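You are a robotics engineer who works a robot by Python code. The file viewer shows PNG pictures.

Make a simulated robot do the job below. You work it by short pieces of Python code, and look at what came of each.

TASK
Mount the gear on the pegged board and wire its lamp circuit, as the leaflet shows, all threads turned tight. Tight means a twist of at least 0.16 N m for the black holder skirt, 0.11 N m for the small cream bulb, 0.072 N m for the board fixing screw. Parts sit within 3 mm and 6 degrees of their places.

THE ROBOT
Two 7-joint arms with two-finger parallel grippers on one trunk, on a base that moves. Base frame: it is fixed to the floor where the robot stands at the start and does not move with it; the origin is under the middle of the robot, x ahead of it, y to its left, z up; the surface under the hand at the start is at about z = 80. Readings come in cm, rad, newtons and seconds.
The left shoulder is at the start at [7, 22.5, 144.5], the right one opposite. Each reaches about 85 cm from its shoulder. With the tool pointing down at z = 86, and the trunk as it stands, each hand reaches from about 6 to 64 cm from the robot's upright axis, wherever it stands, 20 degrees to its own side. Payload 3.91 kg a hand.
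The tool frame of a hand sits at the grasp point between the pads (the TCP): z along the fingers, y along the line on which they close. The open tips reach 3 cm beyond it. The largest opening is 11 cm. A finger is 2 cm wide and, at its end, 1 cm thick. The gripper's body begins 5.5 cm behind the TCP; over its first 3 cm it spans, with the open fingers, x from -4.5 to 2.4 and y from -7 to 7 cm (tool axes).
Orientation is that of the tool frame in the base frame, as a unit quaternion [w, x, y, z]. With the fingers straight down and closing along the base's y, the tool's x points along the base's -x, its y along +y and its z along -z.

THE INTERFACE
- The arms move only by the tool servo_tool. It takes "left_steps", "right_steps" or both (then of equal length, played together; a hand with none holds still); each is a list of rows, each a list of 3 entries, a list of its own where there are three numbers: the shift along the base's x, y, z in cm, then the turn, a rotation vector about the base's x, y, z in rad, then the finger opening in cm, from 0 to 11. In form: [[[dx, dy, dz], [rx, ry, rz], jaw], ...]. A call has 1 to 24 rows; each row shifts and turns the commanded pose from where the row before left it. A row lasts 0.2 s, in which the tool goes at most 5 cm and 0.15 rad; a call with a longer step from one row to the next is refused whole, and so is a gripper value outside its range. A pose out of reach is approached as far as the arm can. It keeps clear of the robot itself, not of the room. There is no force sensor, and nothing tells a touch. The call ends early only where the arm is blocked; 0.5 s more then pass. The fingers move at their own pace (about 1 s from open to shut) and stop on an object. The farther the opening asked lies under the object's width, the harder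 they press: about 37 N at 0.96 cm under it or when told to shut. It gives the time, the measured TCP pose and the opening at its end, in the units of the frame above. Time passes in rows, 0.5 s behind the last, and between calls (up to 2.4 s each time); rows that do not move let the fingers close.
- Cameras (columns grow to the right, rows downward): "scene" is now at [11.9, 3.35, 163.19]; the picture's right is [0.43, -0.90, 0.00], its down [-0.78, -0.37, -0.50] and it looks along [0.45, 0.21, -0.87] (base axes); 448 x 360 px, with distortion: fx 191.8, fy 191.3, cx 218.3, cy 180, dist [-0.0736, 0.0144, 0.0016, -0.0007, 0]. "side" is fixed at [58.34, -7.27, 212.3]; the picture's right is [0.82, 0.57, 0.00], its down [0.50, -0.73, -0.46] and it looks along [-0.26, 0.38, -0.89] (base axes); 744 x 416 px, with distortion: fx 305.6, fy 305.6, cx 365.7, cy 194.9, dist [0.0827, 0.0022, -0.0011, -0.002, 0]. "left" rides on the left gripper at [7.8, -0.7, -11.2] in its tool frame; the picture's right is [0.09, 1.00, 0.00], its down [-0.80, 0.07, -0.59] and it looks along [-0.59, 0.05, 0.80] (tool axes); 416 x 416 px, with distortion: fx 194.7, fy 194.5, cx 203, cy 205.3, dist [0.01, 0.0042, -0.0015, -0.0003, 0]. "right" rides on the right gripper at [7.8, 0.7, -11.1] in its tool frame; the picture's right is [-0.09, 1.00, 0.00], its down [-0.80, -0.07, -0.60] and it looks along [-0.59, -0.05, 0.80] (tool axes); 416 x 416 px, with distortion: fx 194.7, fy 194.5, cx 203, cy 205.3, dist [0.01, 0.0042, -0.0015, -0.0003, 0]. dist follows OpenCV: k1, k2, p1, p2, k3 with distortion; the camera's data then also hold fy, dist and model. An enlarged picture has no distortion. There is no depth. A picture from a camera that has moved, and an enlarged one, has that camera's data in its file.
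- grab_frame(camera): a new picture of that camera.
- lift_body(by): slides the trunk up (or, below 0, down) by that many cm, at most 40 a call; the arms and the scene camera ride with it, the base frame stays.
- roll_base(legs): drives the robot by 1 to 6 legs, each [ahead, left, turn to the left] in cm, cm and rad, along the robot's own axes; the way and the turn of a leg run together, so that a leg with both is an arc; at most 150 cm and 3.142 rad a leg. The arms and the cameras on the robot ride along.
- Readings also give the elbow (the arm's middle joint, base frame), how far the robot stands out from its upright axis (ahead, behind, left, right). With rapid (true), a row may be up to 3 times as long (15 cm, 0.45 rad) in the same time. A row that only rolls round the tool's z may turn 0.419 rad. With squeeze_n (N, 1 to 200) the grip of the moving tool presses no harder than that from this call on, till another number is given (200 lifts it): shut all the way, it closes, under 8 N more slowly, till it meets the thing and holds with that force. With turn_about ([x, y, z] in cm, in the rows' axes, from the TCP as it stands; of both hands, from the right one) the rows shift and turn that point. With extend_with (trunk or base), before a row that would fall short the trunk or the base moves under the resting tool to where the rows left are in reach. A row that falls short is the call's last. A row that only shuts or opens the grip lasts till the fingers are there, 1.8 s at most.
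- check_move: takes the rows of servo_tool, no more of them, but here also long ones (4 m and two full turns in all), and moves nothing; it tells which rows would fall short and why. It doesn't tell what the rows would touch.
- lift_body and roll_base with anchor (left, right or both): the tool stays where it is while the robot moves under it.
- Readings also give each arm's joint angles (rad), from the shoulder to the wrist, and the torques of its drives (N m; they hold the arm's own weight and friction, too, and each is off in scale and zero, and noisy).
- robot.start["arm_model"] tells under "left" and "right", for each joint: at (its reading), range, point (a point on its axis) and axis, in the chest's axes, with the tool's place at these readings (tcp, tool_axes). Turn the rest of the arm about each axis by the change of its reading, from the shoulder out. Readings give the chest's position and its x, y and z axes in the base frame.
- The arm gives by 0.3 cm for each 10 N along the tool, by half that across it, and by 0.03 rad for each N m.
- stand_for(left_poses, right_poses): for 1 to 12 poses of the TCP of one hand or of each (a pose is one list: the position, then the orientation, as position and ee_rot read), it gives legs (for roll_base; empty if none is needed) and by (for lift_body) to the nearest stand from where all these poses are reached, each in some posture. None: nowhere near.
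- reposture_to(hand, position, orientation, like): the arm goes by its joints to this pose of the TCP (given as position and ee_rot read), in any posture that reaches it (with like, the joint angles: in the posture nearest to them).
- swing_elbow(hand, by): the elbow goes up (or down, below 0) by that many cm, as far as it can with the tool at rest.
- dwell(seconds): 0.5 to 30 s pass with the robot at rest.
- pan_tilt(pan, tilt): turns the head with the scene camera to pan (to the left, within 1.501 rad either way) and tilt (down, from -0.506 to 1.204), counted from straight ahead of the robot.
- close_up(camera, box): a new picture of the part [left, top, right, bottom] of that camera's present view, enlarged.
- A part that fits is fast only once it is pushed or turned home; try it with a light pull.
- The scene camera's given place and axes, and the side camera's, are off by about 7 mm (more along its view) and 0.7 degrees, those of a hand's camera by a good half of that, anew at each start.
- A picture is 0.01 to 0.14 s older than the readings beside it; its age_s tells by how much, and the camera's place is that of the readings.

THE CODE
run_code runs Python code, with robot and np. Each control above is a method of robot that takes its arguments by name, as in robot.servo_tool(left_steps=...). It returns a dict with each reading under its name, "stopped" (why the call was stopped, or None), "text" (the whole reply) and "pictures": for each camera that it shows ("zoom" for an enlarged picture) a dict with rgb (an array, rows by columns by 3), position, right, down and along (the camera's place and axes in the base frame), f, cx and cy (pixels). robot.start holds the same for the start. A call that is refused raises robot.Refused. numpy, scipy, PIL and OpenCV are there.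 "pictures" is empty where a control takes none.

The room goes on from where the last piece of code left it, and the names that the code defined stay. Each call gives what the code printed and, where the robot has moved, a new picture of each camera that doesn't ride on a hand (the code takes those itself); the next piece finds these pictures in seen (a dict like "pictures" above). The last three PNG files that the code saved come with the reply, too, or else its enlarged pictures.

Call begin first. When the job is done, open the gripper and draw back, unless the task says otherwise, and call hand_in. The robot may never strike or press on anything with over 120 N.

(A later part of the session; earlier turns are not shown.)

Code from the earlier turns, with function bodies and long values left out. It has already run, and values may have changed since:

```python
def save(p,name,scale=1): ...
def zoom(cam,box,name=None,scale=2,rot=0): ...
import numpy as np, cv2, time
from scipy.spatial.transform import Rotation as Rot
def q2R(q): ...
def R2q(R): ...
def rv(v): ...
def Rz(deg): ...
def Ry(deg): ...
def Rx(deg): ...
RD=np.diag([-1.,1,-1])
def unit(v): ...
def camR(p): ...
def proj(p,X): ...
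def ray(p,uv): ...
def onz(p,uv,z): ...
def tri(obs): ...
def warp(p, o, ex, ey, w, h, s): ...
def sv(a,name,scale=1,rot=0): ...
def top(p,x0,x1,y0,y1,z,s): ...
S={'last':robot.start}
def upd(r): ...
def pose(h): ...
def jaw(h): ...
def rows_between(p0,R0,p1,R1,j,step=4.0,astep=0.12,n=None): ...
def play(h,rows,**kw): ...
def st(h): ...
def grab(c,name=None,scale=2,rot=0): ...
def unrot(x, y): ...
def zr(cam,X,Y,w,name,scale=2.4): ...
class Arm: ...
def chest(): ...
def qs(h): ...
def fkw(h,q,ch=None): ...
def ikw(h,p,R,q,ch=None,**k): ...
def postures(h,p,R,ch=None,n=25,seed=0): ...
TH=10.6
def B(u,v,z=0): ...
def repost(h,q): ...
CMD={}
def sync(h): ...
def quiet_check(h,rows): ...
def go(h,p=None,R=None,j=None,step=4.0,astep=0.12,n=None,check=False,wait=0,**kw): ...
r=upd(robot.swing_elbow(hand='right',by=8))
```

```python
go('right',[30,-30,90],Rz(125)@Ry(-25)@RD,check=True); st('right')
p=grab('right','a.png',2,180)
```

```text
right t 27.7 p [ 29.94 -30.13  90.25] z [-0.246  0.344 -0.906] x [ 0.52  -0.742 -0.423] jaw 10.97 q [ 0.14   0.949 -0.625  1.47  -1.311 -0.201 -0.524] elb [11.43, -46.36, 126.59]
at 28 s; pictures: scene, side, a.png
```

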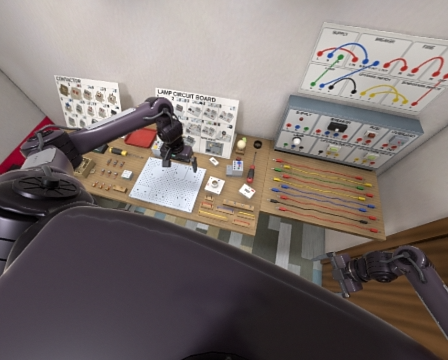

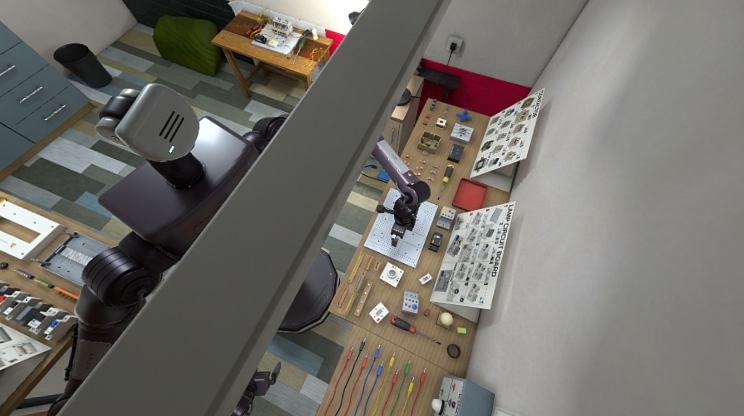

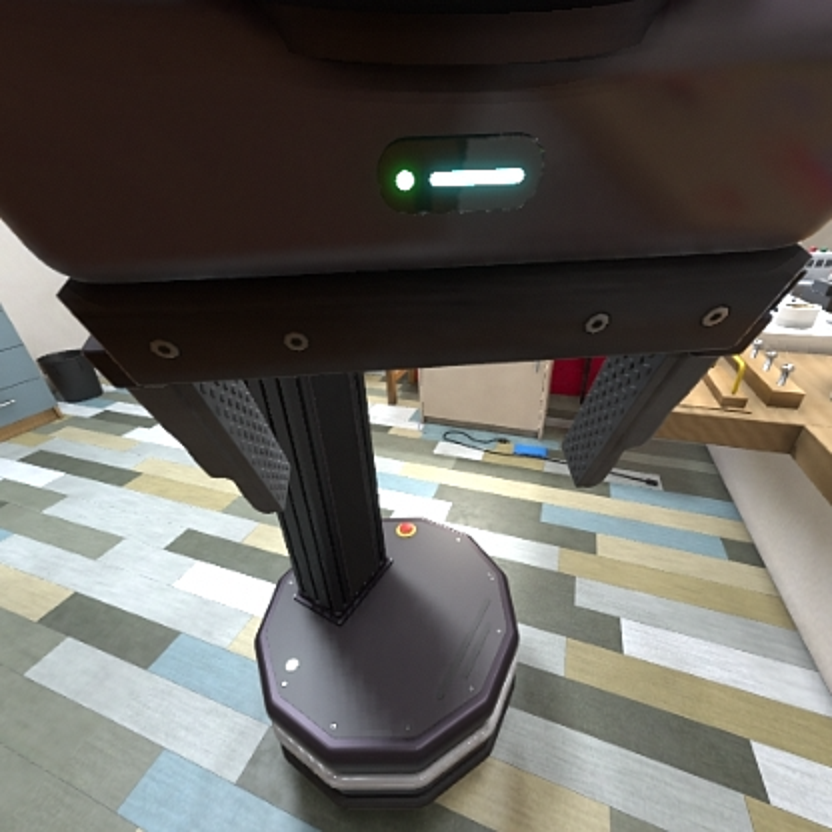

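```python
go('right',[38,-22,100],RD,check=True); st('right')
go('left',[38,26,102],RD,check=True); st('left')
def base():
    x,y,a=S['last']['robot x, y, heading']; return x,y,a
def roll_to(u,v,hd=None,**kw):
    hd=np.radians(TH if hd is None else hd)
    x,y,a=base(); T=B(u,v)[:2]-[x,y]; da=hd-a
    legs=[]
    if abs(da)>0.004: legs.append([0,0,float(da)]); a=hd
    d=np.array([[np.cos(a),np.sin(a)],[-np.sin(a),np.cos(a)]])@T
    legs.append([float(d[0]),float(d[1]),0])
    r=upd(robot.roll_base(legs=legs,**kw))
    if r['stopped']: print('STOPPED',r['stopped'])
    x,y,a=base(); print('base now',Rz(-TH)@[x,y,0],np.degrees(a))
    sync('left');sync('right')
    return r
r=roll_to(12,37); print(r['text'])
```

```text
right t 32.0 p [ 37.87 -22.07 100.02] z [ 0.006  0.    -1.   ] x [-1.    -0.002 -0.006] jaw 10.97 q [ 0.642  0.897 -1.037  1.859 -1.464 -0.583  2.344] elb [19.89, -45.18, 128.95]
left t 33.6 p [ 38.06  26.12 102.16] z [ 0.008  0.002 -1.   ] x [-1.     0.002 -0.008] jaw 10.94 q [ 0.892  1.07  -1.304  1.918 -1.337 -0.414  2.325] elb [19.66, 47.89, 134.73]
base now [12.085 37.069  0.   ] 10.828902327972559
t: 37.5
left_position: [37.54, 71.64, 102.11]
left_ee_rot: [0.003, -0.092, 0.996, 0.001]
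left_grip_width: 10.94
left_joint angles: [0.89, 1.07, -1.304, 1.918, -1.337, -0.414, 2.325]
left_joint torques: [9.5, 3.64, 7.76, 2.29, -0.1, -0.07, 0.07]
left_elbow: [15.91, 89.68, 134.42]
right_position: [46.35, 24.35, 100.14]
right_ee_rot: [0.002, -0.095, 0.995, 0.0]
right_grip_width: 10.97
right_joint angles: [0.642, 0.895, -1.035, 1.857, -1.466, -0.583, 2.339]
right_joint torques: [11.44, 4.93, 6.11, 3.48, -0.05, -0.15, 0.05]
right_elbow: [32.73, -1.63, 128.92]
trunk travel left (down, up): [-94.0, 0.0]
robot x, y, heading: [5.06, 38.66, 0.189]
stands out: [46.9, 26.5, 55.3, 52.6]
chest position: [5.46, 39.09, 144.5]
chest axes: [[0.9827, 0.1852, -0.0036], [-0.1852, 0.9827, -0.0008], [0.0034, 0.0014, 1.0]]
head pan, tilt: [0.445, 1.047]
at 38 s; pictures: scene, side
```

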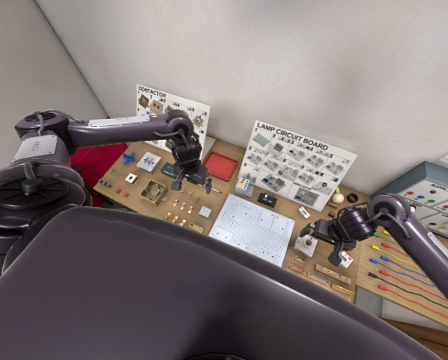

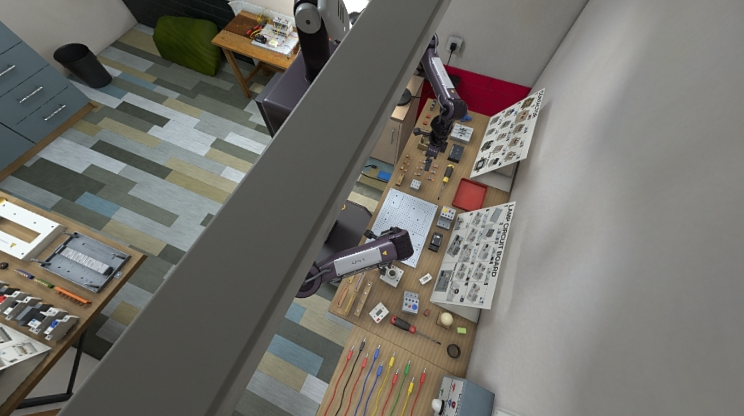

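```python
upd(robot.pan_tilt(pan=0.0,tilt=1.1))
R0B=Rz(TH)@RD
go('right',B(47,35,97),R0B,check=True); st('right')
p=grab('right')
def topB(p,u0,u1,v0,v1,z,s,grid=True,th=None):
    a=warp(p,B(u1,v1,z),B(0,-1),B(-1,0),v1-v0,u1-u0,s).copy()
    if grid:
        g=5 if u1-u0>14 else 1
        for x in np.arange(np.ceil(u0/g)*g,u1,g):
            j=int(round((u1-x)*s)); cv2.line(a,(0,j),(10,j),(255,0,255),1); cv2.putText(a,'%g'%x,(12,j+4),0,0.4,(255,0,255),1)
        for y in np.arange(np.ceil(v0/g)*g,v1,g):
            i=int(round((v1-y)*s)); cv2.line(a,(i,0),(i,10),(255,0,255),1); cv2.putText(a,'%g'%y,(i-8,22),0,0.4,(255,0,255),1)
    return a
sv(topB(p,34,66,18,56,81,25),'a.png')
pz=zoom('right',[104,0,312,208],'b.png',2,180); print({k:v for k,v in pz.items() if k!='rgb'})
```

```text
right t 40.5 p [39.46 43.04 97.09] z [ 0.004 -0.002 -1.   ] x [-0.982 -0.189 -0.004] jaw 10.97 q [ 1.023  0.342 -1.653  1.67  -1.342 -0.548  2.854] elb [41.79, 14.52, 129.15]
{'position': array([ 31.58,  42.41, 108.02]), 'right': array([-0.102,  0.995, -0.005]), 'down': array([0.797, 0.084, 0.598]), 'along': array([ 0.596,  0.057, -0.801]), 'f': 390.6, 'cx': 197.8, 'cy': 407.2, 'age_s': 0.027}
at 40 s; pictures: scene, side, a.png, b.png
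```

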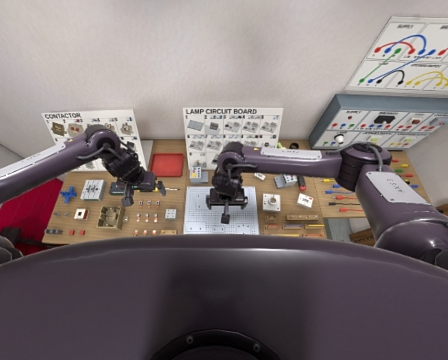

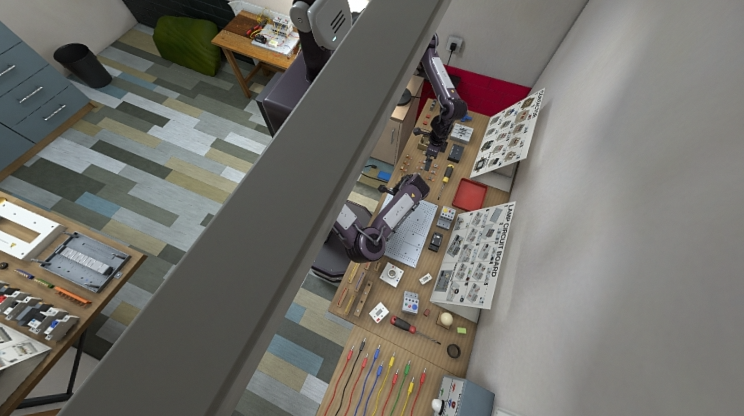

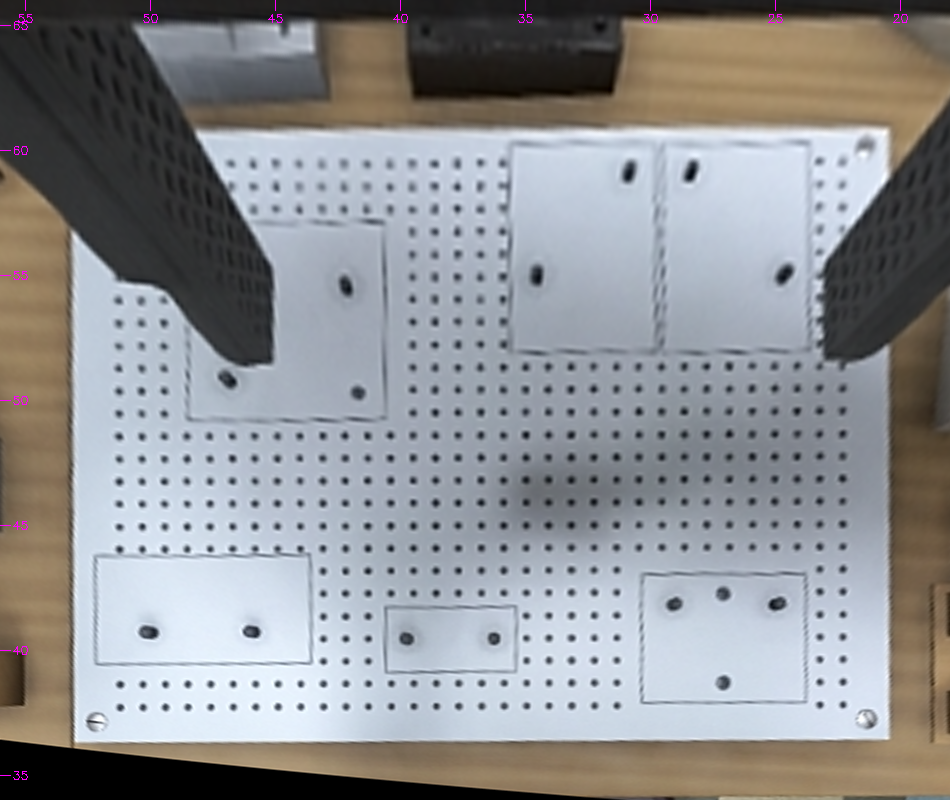

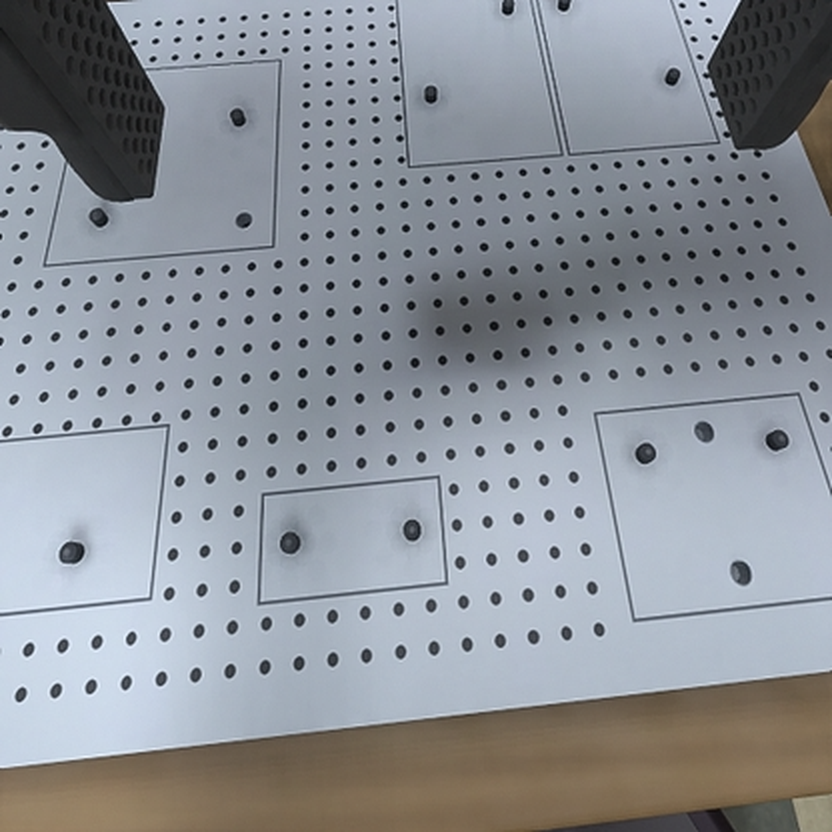

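```python
lib5 = r'''
from scipy import ndimage as ndi
from scipy.optimize import least_squares
KB={'o':B(48.6,36.8,81.0),'R':Rz(TH),'P':0.9}
DELTA={'left':(np.zeros(3),np.eye(3)),'right':(np.zeros(3),np.eye(3))}
def K2W(x): return KB['o']+np.array(x,float)@KB['R'].T
def W2K(x): return (np.array(x,float)-KB['o'])@KB['R']
def setcam(p,pos,R):
    q=dict(p); q['position']=np.array(pos); q['right'],q['down'],q['along']=R[:,0],R[:,1],R[:,2]; return q
def camK(p,h):
    # reported camera -> corrected camera in the board frame K
    R=camR(p); d,dR=DELTA.get(h,(np.zeros(3),np.eye(3)))
    return setcam(p,W2K(np.array(p['position'])+R@d),KB['R'].T@R@dR)
def dotmask(i,j):
    P=0.9; a=i*P; b=j*P
    ok=(abs(i)<=12)&(abs(j)<=16)
    for a0,a1,b0,b1 in RECTS: ok&=~((a>a0-0.2)&(a<a1+0.2)&(b>b0-0.2)&(b<b1+0.2))
    return ok
RECTS=[(0.65,8.5,3.8,11.7),(3.3,11.7,-13.2,-1.25),(-9.1,-4.8,6.7,15.4),(-9.5,-6.85,-1.4,3.8),(-10.7,-5.55,-13,-6.4)]
def blobs(pk,s=24):
    a=warp(pk,[14,18,0],[0,-1,0],[-1,0,0],36,28,s).astype(np.float32)
    g=a.mean(2); k=cv2.getStructuringElement(cv2.MORPH_ELLIPSE,(int(0.6*s)|1,)*2)
    gs=cv2.GaussianBlur(g,(0,0),0.8)
    bg=cv2.morphologyEx(gs,cv2.MORPH_CLOSE,k); d=1-gs/np.maximum(bg,1)
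    lab,n=ndi.label(d>0.22); out=[]; r=int(0.3*s)
    yy,xx=np.mgrid[-r:r+1,-r:r+1]; rr=np.hypot(xx,yy); ring=(rr>r-1.3)&(rr<=r+0.3)
    for i,sl in enumerate(ndi.find_objects(lab)):
        h,w=sl[0].stop-sl[0].start,sl[1].stop-sl[1].start
        if not(0.15*s<=h<=0.52*s and 0.15*s<=w<=0.52*s): continue
        cy,cx=(sl[0].start+sl[0].stop-1)//2,(sl[1].start+sl[1].stop-1)//2
        if cy<r or cx<r or cy>=g.shape[0]-r or cx>=g.shape[1]-r: continue
        G=gs[cy-r:cy+r+1,cx-r:cx+r+1]; b=np.median(G[ring])
        if b<50 or G[ring].min()<0.8*b: continue
        W=np.clip(1-G/b-0.12,0,None)*(rr<=r)
        if W.sum()<1e-3 or W.max()<0.12: continue
        x=cx+(W*xx).sum()/W.sum(); y=cy+(W*yy).sum()/W.sum()
        out.append([14-y/s,18-x/s,0])
    return np.array(out).reshape(-1,3)
def refine(pk,X,uv,prior=None):
    R0=camR(pk); o0=np.array(pk['position'])
    def f(x):
        e=(proj(setcam(pk,o0+x[:3],rv(x[3:])@R0),X)-uv).ravel()
        return np.r_[e,x[:3]/0.3*0.15,x[3:]/0.006*0.15] if prior else e
    s=least_squares(f,np.zeros(6),loss='soft_l1',f_scale=0.3,x_scale=[1,1,1,.05,.05,.05])
    return setcam(pk,o0+s.x[:3],rv(s.x[3:])@R0)
def locate(pk,search=False,verbose=False,prior=True):
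    P=KB['P']; Xb=blobs(pk)
    if len(Xb)<12: return None
    uv=proj(pk,Xb); c=np.median(Xb,0); near=np.argsort(np.linalg.norm(Xb-c,axis=1))[:60]
    sh=np.angle(np.exp(2j*np.pi*Xb[near,:2]/P).mean(0))*P/2/np.pi
    cur=setcam(pk,np.array(pk['position'])-np.r_[sh,0],camR(pk))
    for rad,tol in [(5,0.25),(10,0.22),(40,0.15),(40,0.07)]:
        X=onz(cur,uv,0); ij=np.round(X[:,:2]/P); e=np.linalg.norm(X[:,:2]-ij*P,axis=1)
        m=(e<tol)&(np.linalg.norm(Xb-c,axis=1)<rad)
        if rad==40 and not search: m&=dotmask(ij[:,0],ij[:,1])
        if m.sum()<8: continue
        cur=refine(cur,np.c_[ij*P,np.zeros(len(ij))][m],uv[m],prior)
    if m.sum()<8: return None
    if search:
        sc={(a,b):dotmask(ij[m,0]+a,ij[m,1]+b).mean() for a in range(-2,3) for b in range(-2,3)}
        best=max(sc,key=lambda k:sc[k]-1e-4*(abs(k[0])+abs(k[1]))); ij=ij+best
        cur=setcam(cur,np.array(cur['position'])+np.r_[np.array(best)*P,0],camR(cur))
        if verbose: print('shift',best,sorted(sc.values())[-2:])
    Xg=np.c_[ij*P,np.zeros(len(ij))][m]
    cur['rms']=float(np.sqrt(((proj(cur,Xg)-uv[m])**2).sum(1).mean())); cur['n']=int(m.sum()); cur['ij']=ij[m]; cur['uv']=uv[m]
    if verbose: print('n',cur['n'],'of',len(Xb),'rms',round(cur['rms'],3),'dpos',cur['position']-pk['position'],'drot',Rot.from_matrix(camR(cur)@camR(pk).T).as_rotvec())
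    return cur
'''
open('/workdir/lib5.py','w').write(lib5)
exec(lib5)
t0=time.time()
for pp in (p,pz):
    c=locate(camK(pp,'right'),True,True,prior=False); print(c['position'],c['along'])
print(time.time()-t0)
```

```text
shift (0, 0) [np.float64(0.9135254988913526), np.float64(0.9955654101995566)]
n 451 of 461 rms 0.109 dpos [ 0.056  0.031 -0.099] drot [ 0.001  0.001 -0.004]
[-9.701 -0.892 26.921] [ 0.595 -0.055 -0.802]
shift (0, 0) [np.float64(0.9461538461538461), np.float64(1.0)]
n 390 of 391 rms 0.135 dpos [ 0.072 -0.    -0.111] drot [ 0.001  0.003 -0.004]
[-9.686 -0.923 26.909] [ 0.593 -0.055 -0.803]
1.114867925643921
at 40 s; pictures: none, as the robot has not moved
```

```python
CAL={'left':[],'right':[]}
def calview(h):
    p=grab(h); pz=zoom(h,[88,0,328,240])
    CAL[h].append(dict(p=p,pz=pz,cmd=CMD[h],meas=pose(h),q=qs(h),ch=chest(),base=base()))
def tryv(h,u,v,z,yaw,pitch,roll):
    R=Rz(TH+yaw)@Ry(pitch)@Rx(roll)@RD
    try:
        go(h,B(u,v,z),R,check=True,wait=3)
    except RuntimeError as e:
        print((u,v,z,yaw,pitch,roll),str(e)[:130]); return False
    calview(h); return True
roll_to(10,48)
for a in [(49,34,96,0,0,0),(49,34,88,0,0,0),(46,30,92,30,0,0),(47,30,94,60,0,0),(47,32,92,90,0,0),(48,30,95,45,-20,0),(46,36,92,20,-25,0),(48,35,94,20,0,20),(48,35,94,20,0,-20),(52,33,92,10,15,0),(50,36,93,-20,0,0),(48,36,93,-40,0,0),(44,30,90,0,-15,10),(49,34,96,0,0,0)]:
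    tryv('right',*a)
print(len(CAL['right'])); st('right')
```

```text
base now [ 9.89  48.224  0.   ] 10.714310768946394
off right [-0.096 -0.32   0.16 ] [ 0.003 -0.001  0.004]
off right [ 0.018 -0.31   0.18 ] [0.005 0.003 0.002]
off right [-0.123 -0.377  0.12 ] [ 0.     0.006 -0.001]
14
right t 66.6 p [41.96 42.18 96.14] z [-0.     0.002 -1.   ] x [-0.983 -0.181 -0.   ] jaw 10.97 q [ 0.78   0.675 -1.292  1.681 -1.354 -0.616  2.423] elb [32.67, 14.95, 127.55]
at 67 s; pictures: scene, side, 137_zoom.png, 141_zoom.png, 145_zoom.png
```

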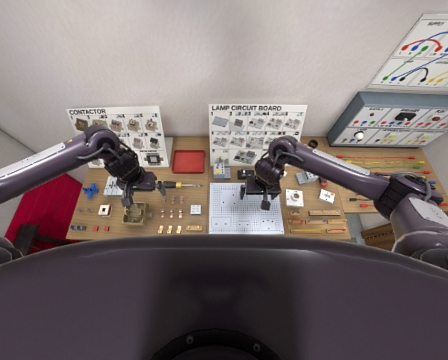

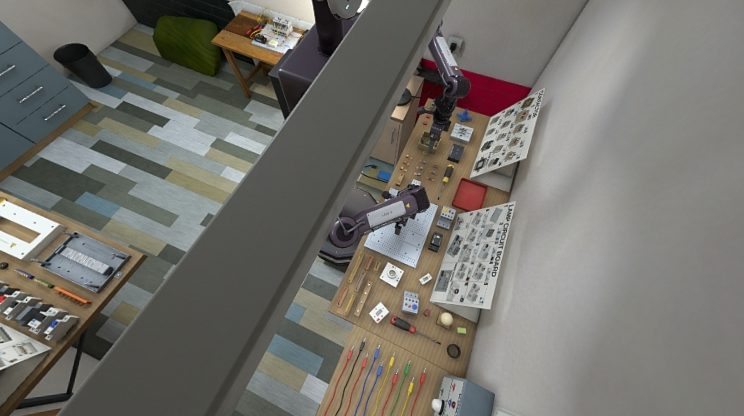

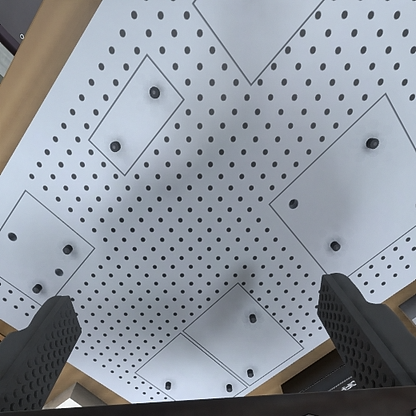

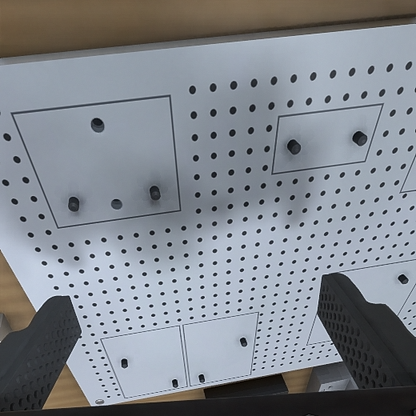

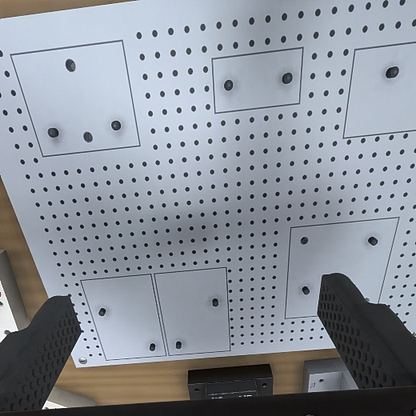

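```python
def tiny(): sv(np.zeros((8,8,3)),'t.png')
def solveviews(h):
    for v in CAL[h]:
        for k in ('p','pz'):
            c=locate(camK(v[k],h),True,False,prior=False); v['c'+k]=c
        if v['cp'] is None or v['cpz'] is None: print('fail'); continue
        print(v['cp']['n'],round(v['cp']['rms'],2),v['cpz']['n'],round(v['cpz']['rms'],2),'d',v['cpz']['position']-camK(v['p'],h)['position'],'raw-zoom',v['cp']['position']-v['cpz']['position'],Rot.from_matrix(camR(v['cp'])@camR(v['cpz']).T).as_rotvec(),'meas-cmd',v['meas'][0]-v['cmd'][0])
solveviews('right')
# mount: camera pose in tool frame
def handeye(h,key,views=None,fixP=False):
    V=views or [v for v in CAL[h] if v['cpz'] is not None]
    v=V[0]; pt,Rt=v['meas']; t0=Rt.T@(np.array(v['p']['position'])-pt); Rm0=Rt.T@camR(v['p'])
    def res(x):
        t=t0+x[:3]; Rm=Rm0@rv(x[3:6]); o=KB['o']+x[6:9]; Rk=rv(x[9:12])@KB['R']; s=1+(0 if fixP else x[12]); out=[]
        for v in V:
            pt,Rt=v[key]; c=v['cpz']
            Rtool=Rk@camR(c)@Rm.T; ptool=o+Rk@c['position']*s-Rtool@t
            out.append(np.r_[ptool-pt,Rot.from_matrix(Rtool@Rt.T).as_rotvec()*25])
        return np.array(out)
    s=least_squares(lambda x:res(x).ravel(),np.zeros(13)); x=s.x
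    cov=np.linalg.pinv(s.jac.T@s.jac)*(s.fun**2).mean()
    print(key,'t',t0+x[:3],'dt',x[:3],'dR',x[3:6],'o',KB['o']+x[6:9],'rotK',x[9:12],'scale',x[12]); print('sd',np.sqrt(np.diag(cov))); print(res(x))
    return t0+x[:3],Rm0@rv(x[3:6]),KB['o']+x[6:9],rv(x[9:12])@KB['R']
A1=handeye('right','meas'); A2=handeye('right','cmd')
```

```text
441 0.1 398 0.13 d [ 0.152  0.012 -0.29 ] raw-zoom [-0.007  0.027  0.008] [-0.    -0.001 -0.   ] meas-cmd [ 0.021 -0.173  0.1  ]
372 0.13 278 0.17 d [ 0.019 -0.066 -0.278] raw-zoom [0.007 0.027 0.007] [-0.001 -0.    -0.   ] meas-cmd [ 0.111 -0.163  0.05 ]
322 0.12 281 0.13 d [-0.198  0.052 -0.33 ] raw-zoom [-0.025  0.029  0.004] [-0.    -0.001 -0.   ] meas-cmd [-0.096 -0.32   0.16 ]
363 0.11 349 0.12 d [-0.373  0.098 -0.198] raw-zoom [-0.019  0.004  0.006] [ 0.001 -0.001  0.   ] meas-cmd [-0.019 -0.304  0.13 ]
353 0.11 341 0.14 d [-0.608  0.089 -0.301] raw-zoom [-0.018  0.005  0.015] [ 0. -0.  0.] meas-cmd [ 0.018 -0.31   0.18 ]
414 0.13 398 0.14 d [-0.189 -0.015 -0.121] raw-zoom [-0.031  0.003 -0.006] [ 0.001 -0.001 -0.   ] meas-cmd [ 0.038 -0.218  0.12 ]
424 0.13 350 0.15 d [-0.008  0.242 -0.066] raw-zoom [-0.02   0.012 -0.002] [ 0.    -0.001 -0.   ] meas-cmd [-0.123 -0.377  0.12 ]
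482 0.11 397 0.12 d [-0.228  0.177 -0.074] raw-zoom [0.    0.011 0.021] [ 0. -0. -0.] meas-cmd [-0.063 -0.202  0.08 ]
418 0.12 331 0.14 d [-0.011  0.096 -0.2  ] raw-zoom [-0.013  0.032 -0.019] [-0.001 -0.001 -0.   ] meas-cmd [-0.103 -0.152  0.1  ]
428 0.1 355 0.14 d [-0.015  0.125 -0.331] raw-zoom [0.011 0.021 0.007] [-0. -0. -0.] meas-cmd [ 0.108 -0.162  0.24 ]
420 0.11 352 0.15 d [ 0.166  0.016 -0.239] raw-zoom [0.012 0.014 0.006] [-0. -0.  0.] meas-cmd [-0.025 -0.133  0.05 ]
418 0.1 361 0.14 d [ 0.151 -0.124 -0.123] raw-zoom [0.025 0.01  0.005] [-0.  0.  0.] meas-cmd [ 0.051 -0.205  0.1  ]
443 0.12 357 0.14 d [-0.109 -0.01  -0.101] raw-zoom [-0.012  0.015 -0.001] [-0.    -0.001 -0.   ] meas-cmd [ 0.129 -0.282  0.08 ]
442 0.1 400 0.13 d [-0.025 -0.02  -0.101] raw-zoom [0.    0.022 0.01 ] [-0.    -0.001 -0.   ] meas-cmd [ 0.051 -0.253  0.14 ]
meas t [  7.343   0.822 -10.788] dt [-0.535  0.119  0.323] dR [ 0.002 -0.    -0.001] o [41.281 45.294 81.3  ] rotK [ 0.    -0.001  0.004] scale -0.012791145731650052
sd [0.036 0.028 0.07  0.001 0.001 0.001 0.023 0.026 0.052 0.001 0.001 0.002 0.003]
[[ 0.001  0.023 -0.007  0.001  0.004  0.019]
 [-0.065 -0.002  0.03  -0.007 -0.002  0.059]
 [ 0.041  0.028 -0.048 -0.027 -0.066 -0.039]
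 [-0.016  0.02  -0.032  0.034 -0.004 -0.033]
 [-0.019  0.01  -0.116 -0.053  0.008  0.009]
 [-0.011 -0.098 -0.009  0.002  0.044  0.019]
 [ 0.052  0.045  0.023  0.02  -0.038  0.015]
 [ 0.073 -0.039  0.076 -0.015  0.009  0.016]
 [ 0.067 -0.016  0.049  0.012  0.017  0.025]
 [-0.032 -0.047 -0.074 -0.046 -0.041 -0.037]
 [ 0.064  0.037  0.076  0.016  0.015 -0.046]
 [-0.029 -0.005  0.024 -0.004  0.009  0.003]
 [-0.074  0.024  0.037  0.018  0.016  0.009]
 [-0.05   0.02  -0.028  0.005  0.001  0.022]]
cmd t [  7.347   0.883 -10.831] dt [-0.532  0.179  0.281] dR [ 0.001 -0.     0.002] o [41.223 45.528 81.352] rotK [-0.    -0.     0.002] scale -0.018234579881114103
sd [0.043 0.033 0.084 0.001 0.001 0.002 0.028 0.031 0.063 0.001 0.001 0.002 0.004]
[[ 0.005  0.051 -0.047 -0.032 -0.054 -0.046]
 [ 0.024  0.033 -0.015 -0.039 -0.06  -0.055]
 [-0.05  -0.034 -0.002 -0.015 -0.073  0.078]
 [-0.031  0.008 -0.028 -0.046  0.038  0.052]
 [-0.005  0.013 -0.052  0.041  0.075  0.062]
 [ 0.048 -0.015 -0.003 -0.002 -0.061 -0.006]
 [-0.016 -0.093  0.05  -0.035  0.129 -0.011]
 [-0.006  0.011  0.014 -0.033  0.035  0.035]
 [-0.013  0.019  0.048 -0.037 -0.065 -0.057]
 [ 0.018 -0.014  0.042  0.142  0.015 -0.024]
 [ 0.     0.08   0.002  0.027 -0.039 -0.093]
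 [-0.03  -0.031  0.001  0.029  0.05   0.103]
 [ 0.074  0.002  0.018 -0.025 -0.029 -0.022]
 [-0.017 -0.031 -0.028  0.013  0.048 -0.042]]
at 67 s; pictures: none, as the robot has not moved
```

```python
go('right',B(47,22,101),R0B,check=True)
roll_to(10,26)
for a in [(49,40,96,0,0,0),(49,40,88,0,0,0),(46,43,92,-30,0,0),(47,43,94,-60,0,0),(47,42,92,-90,0,0),(48,43,95,-45,-20,0),(46,38,92,-20,-25,0),(48,39,94,-20,0,20),(48,39,94,-20,0,-20),(52,41,92,-10,15,0),(50,38,93,20,0,0),(48,38,93,40,0,0),(44,44,90,0,-15,-10),(46,36,104,0,0,0),(44,30,90,0,0,0),(49,40,96,0,0,0)]:
    tryv('left',*a)
print(len(CAL['left'])); st('left')
solveviews('left')
A3=handeye('left','meas'); A4=handeye('left','cmd'); tiny()
```

```text
base now [ 9.947 26.35   0.   ] 11.000789666511807
16
left t 101.1 p [40.79 48.44 96.04] z [ 0.002  0.    -1.   ] x [-0.982 -0.187 -0.002] jaw 10.94 q [ 1.063  0.656 -1.679  1.703 -1.187 -0.45   2.552] elb [26.0, 71.74, 132.36]
442 0.12 401 0.13 d [-0.253 -0.009 -0.511] raw-zoom [0.023 0.018 0.016] [ 0.  0. -0.] meas-cmd [-0.226  0.089  0.   ]
398 0.14 285 0.19 d [-0.24  -0.108 -0.613] raw-zoom [-0.     0.009  0.   ] [ 0.    -0.001  0.   ] meas-cmd [-0.106  0.189 -0.19 ]
359 0.12 326 0.13 d [-0.252  0.018 -0.467] raw-zoom [0.016 0.002 0.014] [ 0. -0.  0.] meas-cmd [ 0.015 -0.008 -0.05 ]
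382 0.12 408 0.13 d [-0.105  0.019 -0.453] raw-zoom [ 0.023 -0.002  0.013] [-0. -0.  0.] meas-cmd [ 0.042  0.058 -0.09 ]
378 0.12 359 0.13 d [-0.155 -0.064 -0.597] raw-zoom [ 0.025 -0.001  0.004] [-0.001  0.     0.   ] meas-cmd [0.048 0.091 0.07 ]
385 0.11 411 0.14 d [-0.081 -0.043 -0.532] raw-zoom [-0.003  0.009  0.006] [-0.    -0.001  0.   ] meas-cmd [-0.021  0.144  0.05 ]
391 0.14 359 0.15 d [-0.095 -0.091 -0.633] raw-zoom [-0.005  0.018 -0.006] [-0.    -0.001 -0.   ] meas-cmd [-0.155  0.237  0.05 ]
399 0.12 312 0.13 d [-0.177  0.031 -0.458] raw-zoom [-0.001 -0.013  0.012] [ 0.001 -0.001  0.   ] meas-cmd [-0.057  0.066 -0.05 ]
441 0.12 391 0.13 d [-0.272 -0.075 -0.457] raw-zoom [ 0.024  0.016 -0.01 ] [-0.  0.  0.] meas-cmd [-0.007  0.176 -0.04 ]
458 0.11 351 0.14 d [-0.258  0.037 -0.511] raw-zoom [0.03  0.006 0.006] [ 0.  0. -0.] meas-cmd [0.039 0.044 0.09 ]
451 0.14 373 0.15 d [-0.313  0.102 -0.446] raw-zoom [-0.017  0.022  0.007] [-0.    -0.001 -0.   ] meas-cmd [-0.137  0.261 -0.05 ]
430 0.13 399 0.15 d [-0.323 -0.176 -0.52 ] raw-zoom [-0.017  0.015  0.014] [ 0.    -0.001 -0.   ] meas-cmd [0.019 0.229 0.01 ]
387 0.12 356 0.15 d [-0.223 -0.023 -0.502] raw-zoom [0.001 0.015 0.01 ] [ 0. -0.  0.] meas-cmd [0.005 0.147 0.1  ]
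360 0.11 470 0.11 d [-0.22  -0.175 -0.322] raw-zoom [-0.032  0.015  0.005] [ 0.    -0.002 -0.   ] meas-cmd [0.007 0.183 0.01 ]
392 0.12 293 0.14 d [-0.514 -0.248 -0.573] raw-zoom [-0.009  0.029 -0.003] [-0.    -0.001 -0.   ] meas-cmd [0.029 0.108 0.08 ]
439 0.12 402 0.13 d [-0.292 -0.172 -0.504] raw-zoom [0.027 0.018 0.017] [ 0.  0. -0.] meas-cmd [-0.016  0.109  0.04 ]
meas t [  7.739  -0.546 -10.505] dt [-0.012  0.004  0.671] dR [-0.001 -0.001 -0.007] o [41.233 45.266 81.352] rotK [-0.001 -0.001  0.001] scale -0.021115749965869395
sd [0.035 0.033 0.07  0.001 0.001 0.002 0.026 0.027 0.06  0.001 0.001 0.002 0.002]
[[ 0.139  0.072 -0.028 -0.004 -0.02  -0.003]
 [ 0.04  -0.137  0.091 -0.011 -0.012  0.004]
 [-0.049  0.095 -0.008  0.059  0.031  0.   ]
 [-0.063  0.028  0.06  -0.043  0.001  0.005]
 [-0.013 -0.025 -0.077  0.005  0.033  0.073]
 [-0.011 -0.006 -0.004 -0.039 -0.036 -0.064]
 [ 0.065 -0.061 -0.015  0.008 -0.009 -0.024]
 [ 0.048 -0.12   0.054  0.014 -0.035  0.024]
 [ 0.031  0.012  0.006  0.055  0.019  0.001]
 [-0.064  0.094 -0.017 -0.006 -0.023 -0.034]
 [ 0.078 -0.043  0.091  0.015  0.012 -0.032]
 [-0.071 -0.016 -0.026  0.004  0.022 -0.014]
 [-0.003  0.004 -0.075  0.016 -0.03  -0.023]
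 [-0.019 -0.024  0.002 -0.016  0.028  0.019]
 [-0.002  0.1   -0.033 -0.012  0.026  0.03 ]
 [-0.107  0.029 -0.02  -0.035  0.029  0.022]]
cmd t [  7.754  -0.481 -10.702] dt [0.003 0.069 0.474] dR [-0.004 -0.003 -0.012] o [41.334 45.154 81.498] rotK [-0.001 -0.003  0.001] scale -0.017695468360788308
sd [0.036 0.033 0.071 0.001 0.001 0.002 0.026 0.027 0.061 0.001 0.001 0.002 0.002]
[[-0.059  0.021 -0.021 -0.025 -0.074  0.016]
 [-0.021 -0.095 -0.121 -0.033 -0.066  0.023]
 [-0.031 -0.022 -0.074 -0.003 -0.097 -0.034]
 [-0.024  0.013 -0.037  0.004  0.011 -0.052]
 [ 0.051  0.019 -0.02   0.077  0.031 -0.08 ]
 [ 0.02   0.012  0.038 -0.019  0.057  0.011]
 [ 0.004  0.027  0.022 -0.039  0.054 -0.02 ]
 [ 0.016 -0.119 -0.    -0.039 -0.014 -0.073]
 [ 0.029 -0.001 -0.009 -0.1   -0.018  0.008]
 [-0.035  0.009  0.09   0.048  0.041 -0.079]
 [ 0.     0.059  0.042 -0.09   0.003  0.017]
 [ 0.023  0.049 -0.019  0.025  0.02   0.022]
 [ 0.073 -0.007  0.001  0.085 -0.003  0.09 ]
 [-0.008  0.01   0.046  0.057  0.034  0.038]
 [ 0.06   0.025  0.036  0.061  0.032  0.049]
 [-0.096 -0.001  0.027  0.039  0.034  0.041]]
at 101 s; pictures: scene, side, t.png
```

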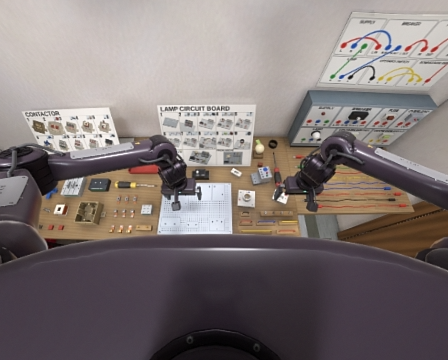

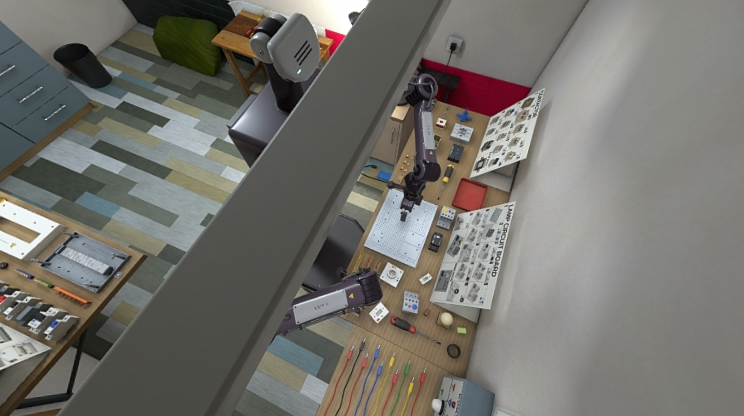

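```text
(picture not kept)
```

```python
h='left'
pr=grab(h); Z=[zoom(h,b) for b in ([88,0,328,240],[140,40,260,160],[170,70,239,139],[110,30,179,99],[240,60,309,129])]
for off in (0,-0.5):
    def adj(p):
        q=dict(p); q['cx']=p['cx']+off; q['cy']=p['cy']+off; return q
    c=locate(camK(adj(pr),h),True,prior=False); print('off',off,'raw rms',c['rms'])
    for z in Z:
        zc=setcam(adj(z),c['position'],camR(c)); X=blobs(zc); e=X[:,:2]-np.round(X[:,:2]/0.9)*0.9; e=e[np.linalg.norm(e,axis=1)<0.1]
        print(z['f'],len(e),e.mean(0)*10,e.std(0)*10)
tiny()
```

```text
off 0 raw rms 0.11610113953553124
339.0 402 [0.198 0.161] [0.066 0.075]
676.7 156 [0.283 0.378] [0.061 0.066]
1176.2 63 [0.307 0.372] [0.055 0.059]
1180.3 37 [0.292 0.336] [0.049 0.044]
1179.0 18 [0.381 0.595] [0.085 0.063]
off -0.5 raw rms 0.10057990426079792
339.0 402 [-0.004 -0.085] [0.06  0.061]
676.7 156 [-0.055 -0.048] [0.058 0.053]
1176.2 63 [-0.078 -0.152] [0.071 0.063]
1180.3 37 [-0.064 -0.082] [0.053 0.041]
1179.0 18 [ 0.007 -0.082] [0.075 0.048]
at 101 s; pictures: t.png
```

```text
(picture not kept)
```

```python
def adj(p):
    if p.get('adj'): return p
    q=dict(p); q['cx']=p['cx']-0.5; q['cy']=p['cy']-0.5; q['adj']=True; return q
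for h in CAL:
    for v in CAL[h]:
        v['p']=adj(v['p']); v['pz']=adj(v['pz'])
        v['cpz']=locate(camK(v['pz'],h),True,prior=False); v['cp']=locate(camK(v['p'],h),True,prior=False)
NOM={}
for h in CAL:
    ts=[];Rs=[]
    for v in CAL[h]:
        pt,Rt=v['meas']; ts.append(Rt.T@(np.array(v['p']['position'])-pt)); Rs.append(Rt.T@camR(v['p']))
    NOM[h]=(np.mean(ts,0),Rot.from_matrix(Rs).mean().as_matrix()); print(h,NOM[h][0],np.std(ts,0))
def res(x):
    o=KB['o']+x[0:3]; Rk=rv(x[3:6])@KB['R']; s=1+x[6]; out=[]
    for k,h in enumerate(['left','right']):
        y=x[7+12*k:19+12*k]; t=NOM[h][0]+y[:3]; Rm=NOM[h][1]@rv(y[3:6])
        for v in CAL[h]:
            c=v['cpz']; Rtool=Rk@camR(c)@Rm.T; ptool=o+Rk@c['position']*s-Rtool@t
            pt,Rt=v['meas']; Rt=camR(v['p'])@NOM[h][1].T
            out.append(np.r_[ptool-pt,Rot.from_matrix(Rtool@Rt.T).as_rotvec()*40])
            pt,Rt=v['cmd']
            out.append(np.r_[ptool-pt-y[6:9],(Rot.from_matrix(Rtool@Rt.T).as_rotvec()-y[9:12])*20])
    return np.array(out)
s=least_squares(lambda x:res(x).ravel(),np.zeros(31)); x=s.x
sd=np.sqrt(np.diag(np.linalg.pinv(s.jac.T@s.jac)*(s.fun**2).mean()))
print(x[:7],sd[:7]); print(x[7:19],sd[7:19]); print(x[19:],sd[19:]); print(res(x)[0::2].std(0),res(x)[1::2].std(0))
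print('o',KB['o']+x[:3],'P',0.9*(1+x[6]))
XJ=x
```

```text
left [  7.903  -0.594 -11.159] [0.09  0.114 0.058]
right [  7.749   0.67  -11.009] [0.074 0.078 0.063]
[ 0.261  0.163  0.403 -0.001 -0.001  0.003 -0.018] [0.014 0.014 0.031 0.    0.    0.001 0.001]
[-0.167  0.034  0.55  -0.001 -0.002 -0.008 -0.031  0.133  0.001 -0.003 -0.     0.002] [0.021 0.018 0.039 0.    0.001 0.001 0.016 0.016 0.017 0.001 0.001 0.001]
[-0.442  0.176  0.247  0.005 -0.001 -0.001  0.005 -0.233  0.119  0.001 -0.001 -0.   ] [0.02  0.018 0.039 0.    0.001 0.001 0.017 0.017 0.018 0.001 0.001 0.001]
[0.064 0.057 0.053 0.034 0.036 0.043] [0.037 0.051 0.04  0.05  0.061 0.042]
o [41.262 45.275 81.403] P 0.8837332668125791
at 101 s; pictures: none, as the robot has not moved
```

```python
x=XJ
KB={'o':KB['o']+x[:3],'R':Rz(TH+np.degrees(x[5])),'P':0.9*(1+x[6])}
MOUNT={h:(NOM[h][0]+x[7+12*k:10+12*k],NOM[h][1]@rv(x[10+12*k:13+12*k])) for k,h in enumerate(['left','right'])}
print(KB,MOUNT)
lib6 = r'''
def dotmask(i,j):
    a=i*0.9; b=j*0.9
    ok=(abs(i)<=12)&(abs(j)<=16)
    for a0,a1,b0,b1 in RECTS: ok&=~((a>a0-0.2)&(a<a1+0.2)&(b>b0-0.2)&(b<b1+0.2))
    return ok
def cmdK(h): p,R=CMD[h]; return W2K(p),KB['R'].T@R
def measK(h): p,R=pose(h); return W2K(p),KB['R'].T@R
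def RT(yaw=0,pitch=0,roll=0): return Rz(yaw)@Ry(pitch)@Rx(roll)@RD
def ypr(R): return Rot.from_matrix(R@RD.T).as_euler('ZYX',degrees=True)
def gk(h,p=None,R=None,j=None,**kw):
    if R is not None and np.isscalar(R): R=RT(R)
    return go(h,None if p is None else K2W(p),None if R is None else KB['R']@R,j,**kw)
def dk(h,d,**kw): return gk(h,cmdK(h)[0]+np.array(d,float),**kw)
def cam_from_tool(h,p,pt,Rt): t,Rm=MOUNT[h]; return setcam(p,pt+Rt@t,Rt@Rm)
def tool_from_cam(h,c):
    t,Rm=MOUNT[h]; Rt=camR(c)@Rm.T; return np.array(c['position'])-Rt@t,Rt
def rawz(cam,box):
    return adj(robot.close_up(camera=cam,box=[int(round(b)) for b in box])['pictures']['zoom'])
CAM={}
def look(h,fix=True,pnp=True,quiet=False,src='cmd',nmin=25,box=None):
    p=adj(robot.grab_frame(camera=h)['pictures'][h])
    pt,Rt=cmdK(h) if src=='cmd' else measK(h)
    c=cam_from_tool(h,p,pt,Rt); c['n']=0
    if pnp:
        c2=locate(c)
        if c2 is not None and c2['n']>=nmin:
            X=np.c_[c2['ij']*KB['P'],np.zeros(c2['n'])]; UV=c2['uv']
            lo=np.percentile(UV,4,axis=0)-4; hi=np.percentile(UV,96,axis=0)+4; cc=(lo+hi)/2; w=min(max((hi-lo).max(),80),240)
            cc=np.clip(cc,w/2,416-w/2)
            z=rawz(h,box or [cc[0]-w/2,cc[1]-w/2,cc[0]+w/2,cc[1]+w/2]); c3=locate(setcam(z,c2['position'],camR(c2)))
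            if c3 is not None and c3['n']>=nmin and c3['rms']<0.3:
                c2=setcam(c2,c3['position'],camR(c3)); c2['n']=c3['n']; c2['rms']=c3['rms']
            p2,R2=tool_from_cam(h,c2); d=p2-pt; dr=Rot.from_matrix(R2@Rt.T).as_rotvec()
            if not quiet: print(h,'pnp n',c2['n'],'rms %.2f'%c2['rms'],'tool',p2,ypr(R2),'d',d,dr)
            if np.linalg.norm(d)<0.45 and c2['rms']<0.35:
                c=c2
                if fix: CMD[h]=(K2W(p2),KB['R']@R2)
            else: print('pnp rejected',d)
        elif not quiet: print(h,'no pnp')
    CAM[h]=c
    return c
def zat(h,X,w=69,c=None):
    c=c or CAM[h]; u,v=proj(c,X); u=min(max(u,w/2),416-w/2); v=min(max(v,w/2),416-w/2)
    z=rawz(h,[u-w/2,v-w/2,u+w/2,v+w/2]); return setcam(z,c['position'],camR(c))
def topK(p,a0,a1,b0,b1,z,s,g=None):
    a=warp(p,[a1,b1,z],[0,-1,0],[-1,0,0],b1-b0,a1-a0,s).copy()
    g=g or (5 if a1-a0>14 else 1)
    for x in np.arange(np.ceil(a0/g)*g,a1,g):
        j=int(round((a1-x)*s)); cv2.line(a,(0,j),(10,j),(255,0,255),1); cv2.putText(a,'%g'%x,(12,j+4),0,0.4,(255,0,255),1)
    for y in np.arange(np.ceil(b0/g)*g,b1,g):
        i=int(round((b1-y)*s)); cv2.line(a,(i,0),(i,10),(255,0,255),1); cv2.putText(a,'%g'%y,(i-8,22),0,0.4,(255,0,255),1)
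    return a
def stk(h):
    p,R=measK(h); pc,Rc=cmdK(h); r=S['last']
    print(h,'t',r['t'],'meas',p,ypr(R),'cmd',pc,'jaw',r[h+'_grip_width'],'q',np.round(qs(h),2))
def rollK(a,b,hd=0,**kw):
    W=K2W([a,b,0]); uv=Rz(-TH)@W
    th=np.degrees(np.arctan2(KB['R'][1,0],KB['R'][0,0]))
    hd=np.radians(th+hd); x,y,an=base(); T=W[:2]-[x,y]; da=hd-an; legs=[]
    if abs(da)>0.02: legs.append([0,0,float(da)]); an=hd
    d=np.array([[np.cos(an),np.sin(an)],[-np.sin(an),np.cos(an)]])@T
    legs.append([float(d[0]),float(d[1]),0])
    r=upd(robot.roll_base(legs=legs,**kw))
    if r['stopped']: print('STOPPED',r['stopped'])
    x,y,an=base(); print('base K',W2K([x,y,0])[:2],round(np.degrees(an)-th,2))
    sync('left');sync('right')
    return r
'''
open('/workdir/lib6.py','w').write(lib6)
exec(lib6)
import pickle
pickle.dump((KB,MOUNT),open('/workdir/cal.pkl','wb'))
c=look('left')
def mosaic(h,a0,a1,b0,b1,z,s,tile=7,w=None):
    out=np.zeros((int((a1-a0)*s),int((b1-b0)*s),3),np.uint8); c=CAM[h]
    for a in np.arange(a1,a0,-tile):
        for b in np.arange(b1,b0,-tile):
            uv=proj(c,[[a,b,z],[a-tile,b,z],[a,b-tile,z],[a-tile,b-tile,z]]); ww=max(69,(uv.max(0)-uv.min(0)).max()+6)
            cc=np.clip((uv.max(0)+uv.min(0))/2,ww/2,416-ww/2)
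            zz=setcam(rawz(h,[cc[0]-ww/2,cc[1]-ww/2,cc[0]+ww/2,cc[1]+ww/2]),c['position'],camR(c))
            t=warp(zz,[a,b,z],[0,-1,0],[-1,0,0],tile,tile,s); j=int(round((a1-a)*s)); i=int(round((b1-b)*s))
            t=t[:out.shape[0]-j,:out.shape[1]-i]; out[j:j+t.shape[0],i:i+t.shape[1]]=t
    return out
gk('left',[-1,0,21],0,check=True); c=look('left')
M=mosaic('left',-13,13,-17,17,0,40,tile=6.5); sv(M,'a.png')
```

```text
{'o': array([41.262, 45.275, 81.403]), 'R': array([[ 0.982, -0.187,  0.   ],
       [ 0.187,  0.982,  0.   ],
       [ 0.   ,  0.   ,  1.   ]]), 'P': np.float64(0.8837332668125791)} {'left': (array([  7.737,  -0.561, -10.609]), array([[ 0.093, -0.8  , -0.592],
       [ 0.996,  0.079,  0.05 ],
       [ 0.007, -0.594,  0.804]])), 'right': (array([  7.307,   0.845, -10.763]), array([[-0.089, -0.803, -0.589],
       [ 0.996, -0.071, -0.053],
       [ 0.001, -0.591,  0.806]]))}
left pnp n 438 rms 0.12 tool [ 0.041  3.231 14.616] [ 0.064  0.013 -0.02 ] d [-0.082  0.144  0.019] [-0.     0.     0.004]
left pnp n 439 rms 0.12 tool [-1.026 -0.007 21.029] [ 0.086 -0.123  0.098] d [-0.026 -0.007  0.029] [ 0.002 -0.002  0.002]
at 102 s; pictures: scene, side, a.png
```

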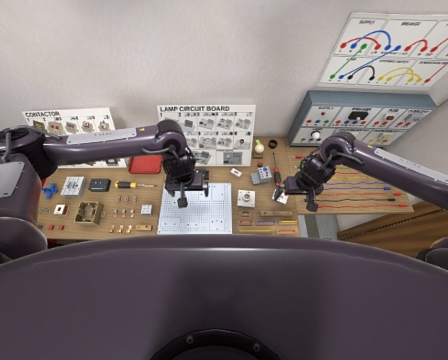

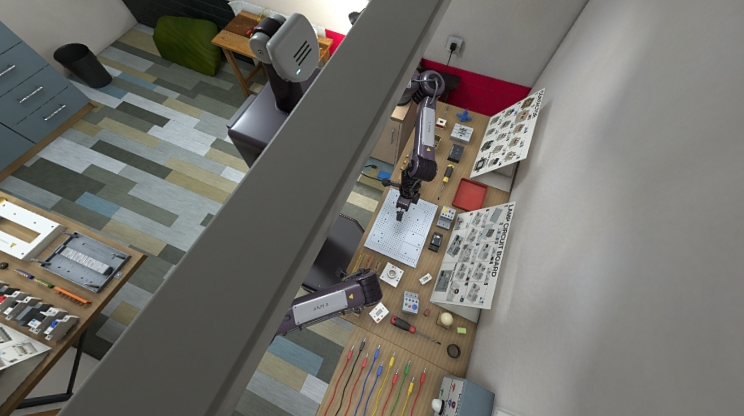

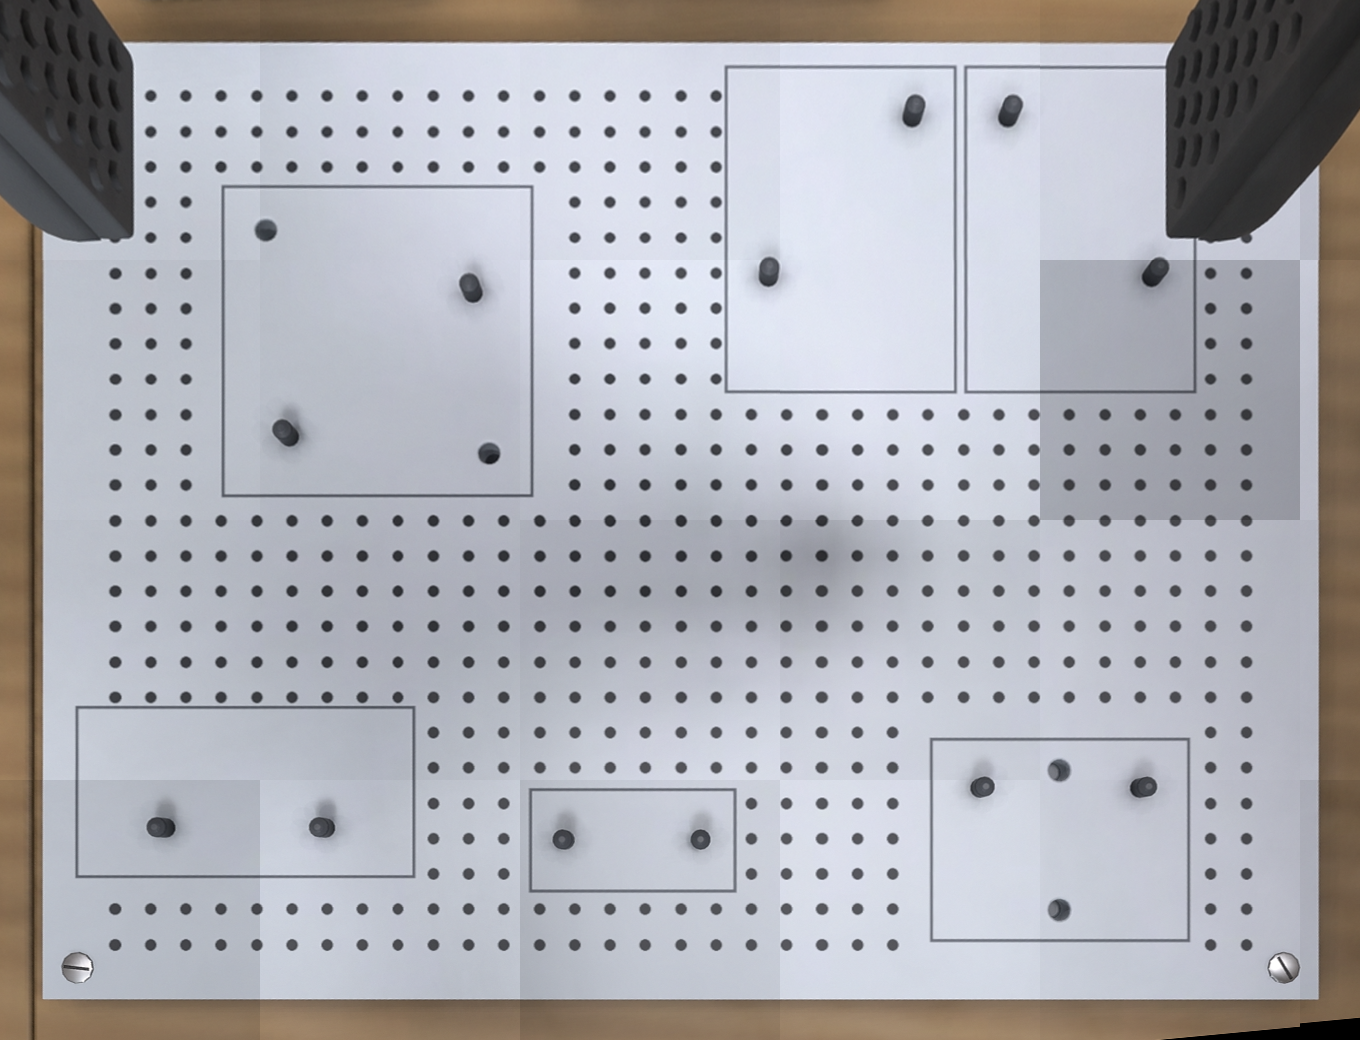

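```python
g=M.astype(float).mean(2)
def linepos(prof,i0,w=6):
    s=prof[i0-w:i0+w+1]; d=np.clip(np.median(s)-s-3,0,None); return i0-w+(d*np.arange(len(s))).sum()/d.sum()
OUT={}
for n,(x0,x1,y0,y1) in dict(lamp=(223,532,186,495),blue=(726,955,66,392),yellow=(965,1195,66,392),iso=(77,414,707,876),fuse=(530,735,789,891),sw=(931,1189,739,940)).items():
    ys=slice(y0+10,y1-10) if n!='yellow' else slice(300,380); xs=slice(x0+10,min(x1-10,1150))
    X=[linepos(np.median(g[ys],0),i,4) for i in (x0,x1)]; Y=[linepos(np.median(g[:,xs],1),i,5) for i in (y0,y1)]
    OUT[n]=np.array([13-np.mean(Y)/40,17-np.mean(X)/40,(Y[1]-Y[0])/40,(X[1]-X[0])/40]); print(n,OUT[n])
rollK(-32,-12)
gk('left',[13,6,16],0,check=True); c=look('left'); stk('left'); V1=c
sv(c,'a.png',2,180)
z1=zat('left',[17.5,10,2],110); sv(z1,'b.png',2,180)
z2=zat('left',[16.5,-1,1],100); sv(z2,'c.png',2,180)
```

```text
lamp [4.482 7.573 7.727 7.722]
blue [ 7.274 -4.005  8.127  5.729]
yellow [ 7.272 -9.998  8.115  5.727]
iso [-6.789 10.877  4.232  8.426]
fuse [-7.997  1.193  2.535  5.112]
sw [-7.987 -9.49   5.034  6.43 ]
base K [-32.105 -12.129] -0.11
left pnp n 111 rms 0.12 tool [12.813  5.946 16.166] [ 0.032 -0.068 -0.022] d [-0.187 -0.054  0.166] [-0.    -0.001  0.001]
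left t 105.4 meas [12.887  5.951 16.157] [ 0.011 -0.114 -0.011] cmd [12.813  5.946 16.166] jaw 10.94 q [ 1.21  0.69 -1.76  1.58 -1.14 -0.28  2.42]
at 105 s; pictures: scene, side, a.png, b.png, c.png
```

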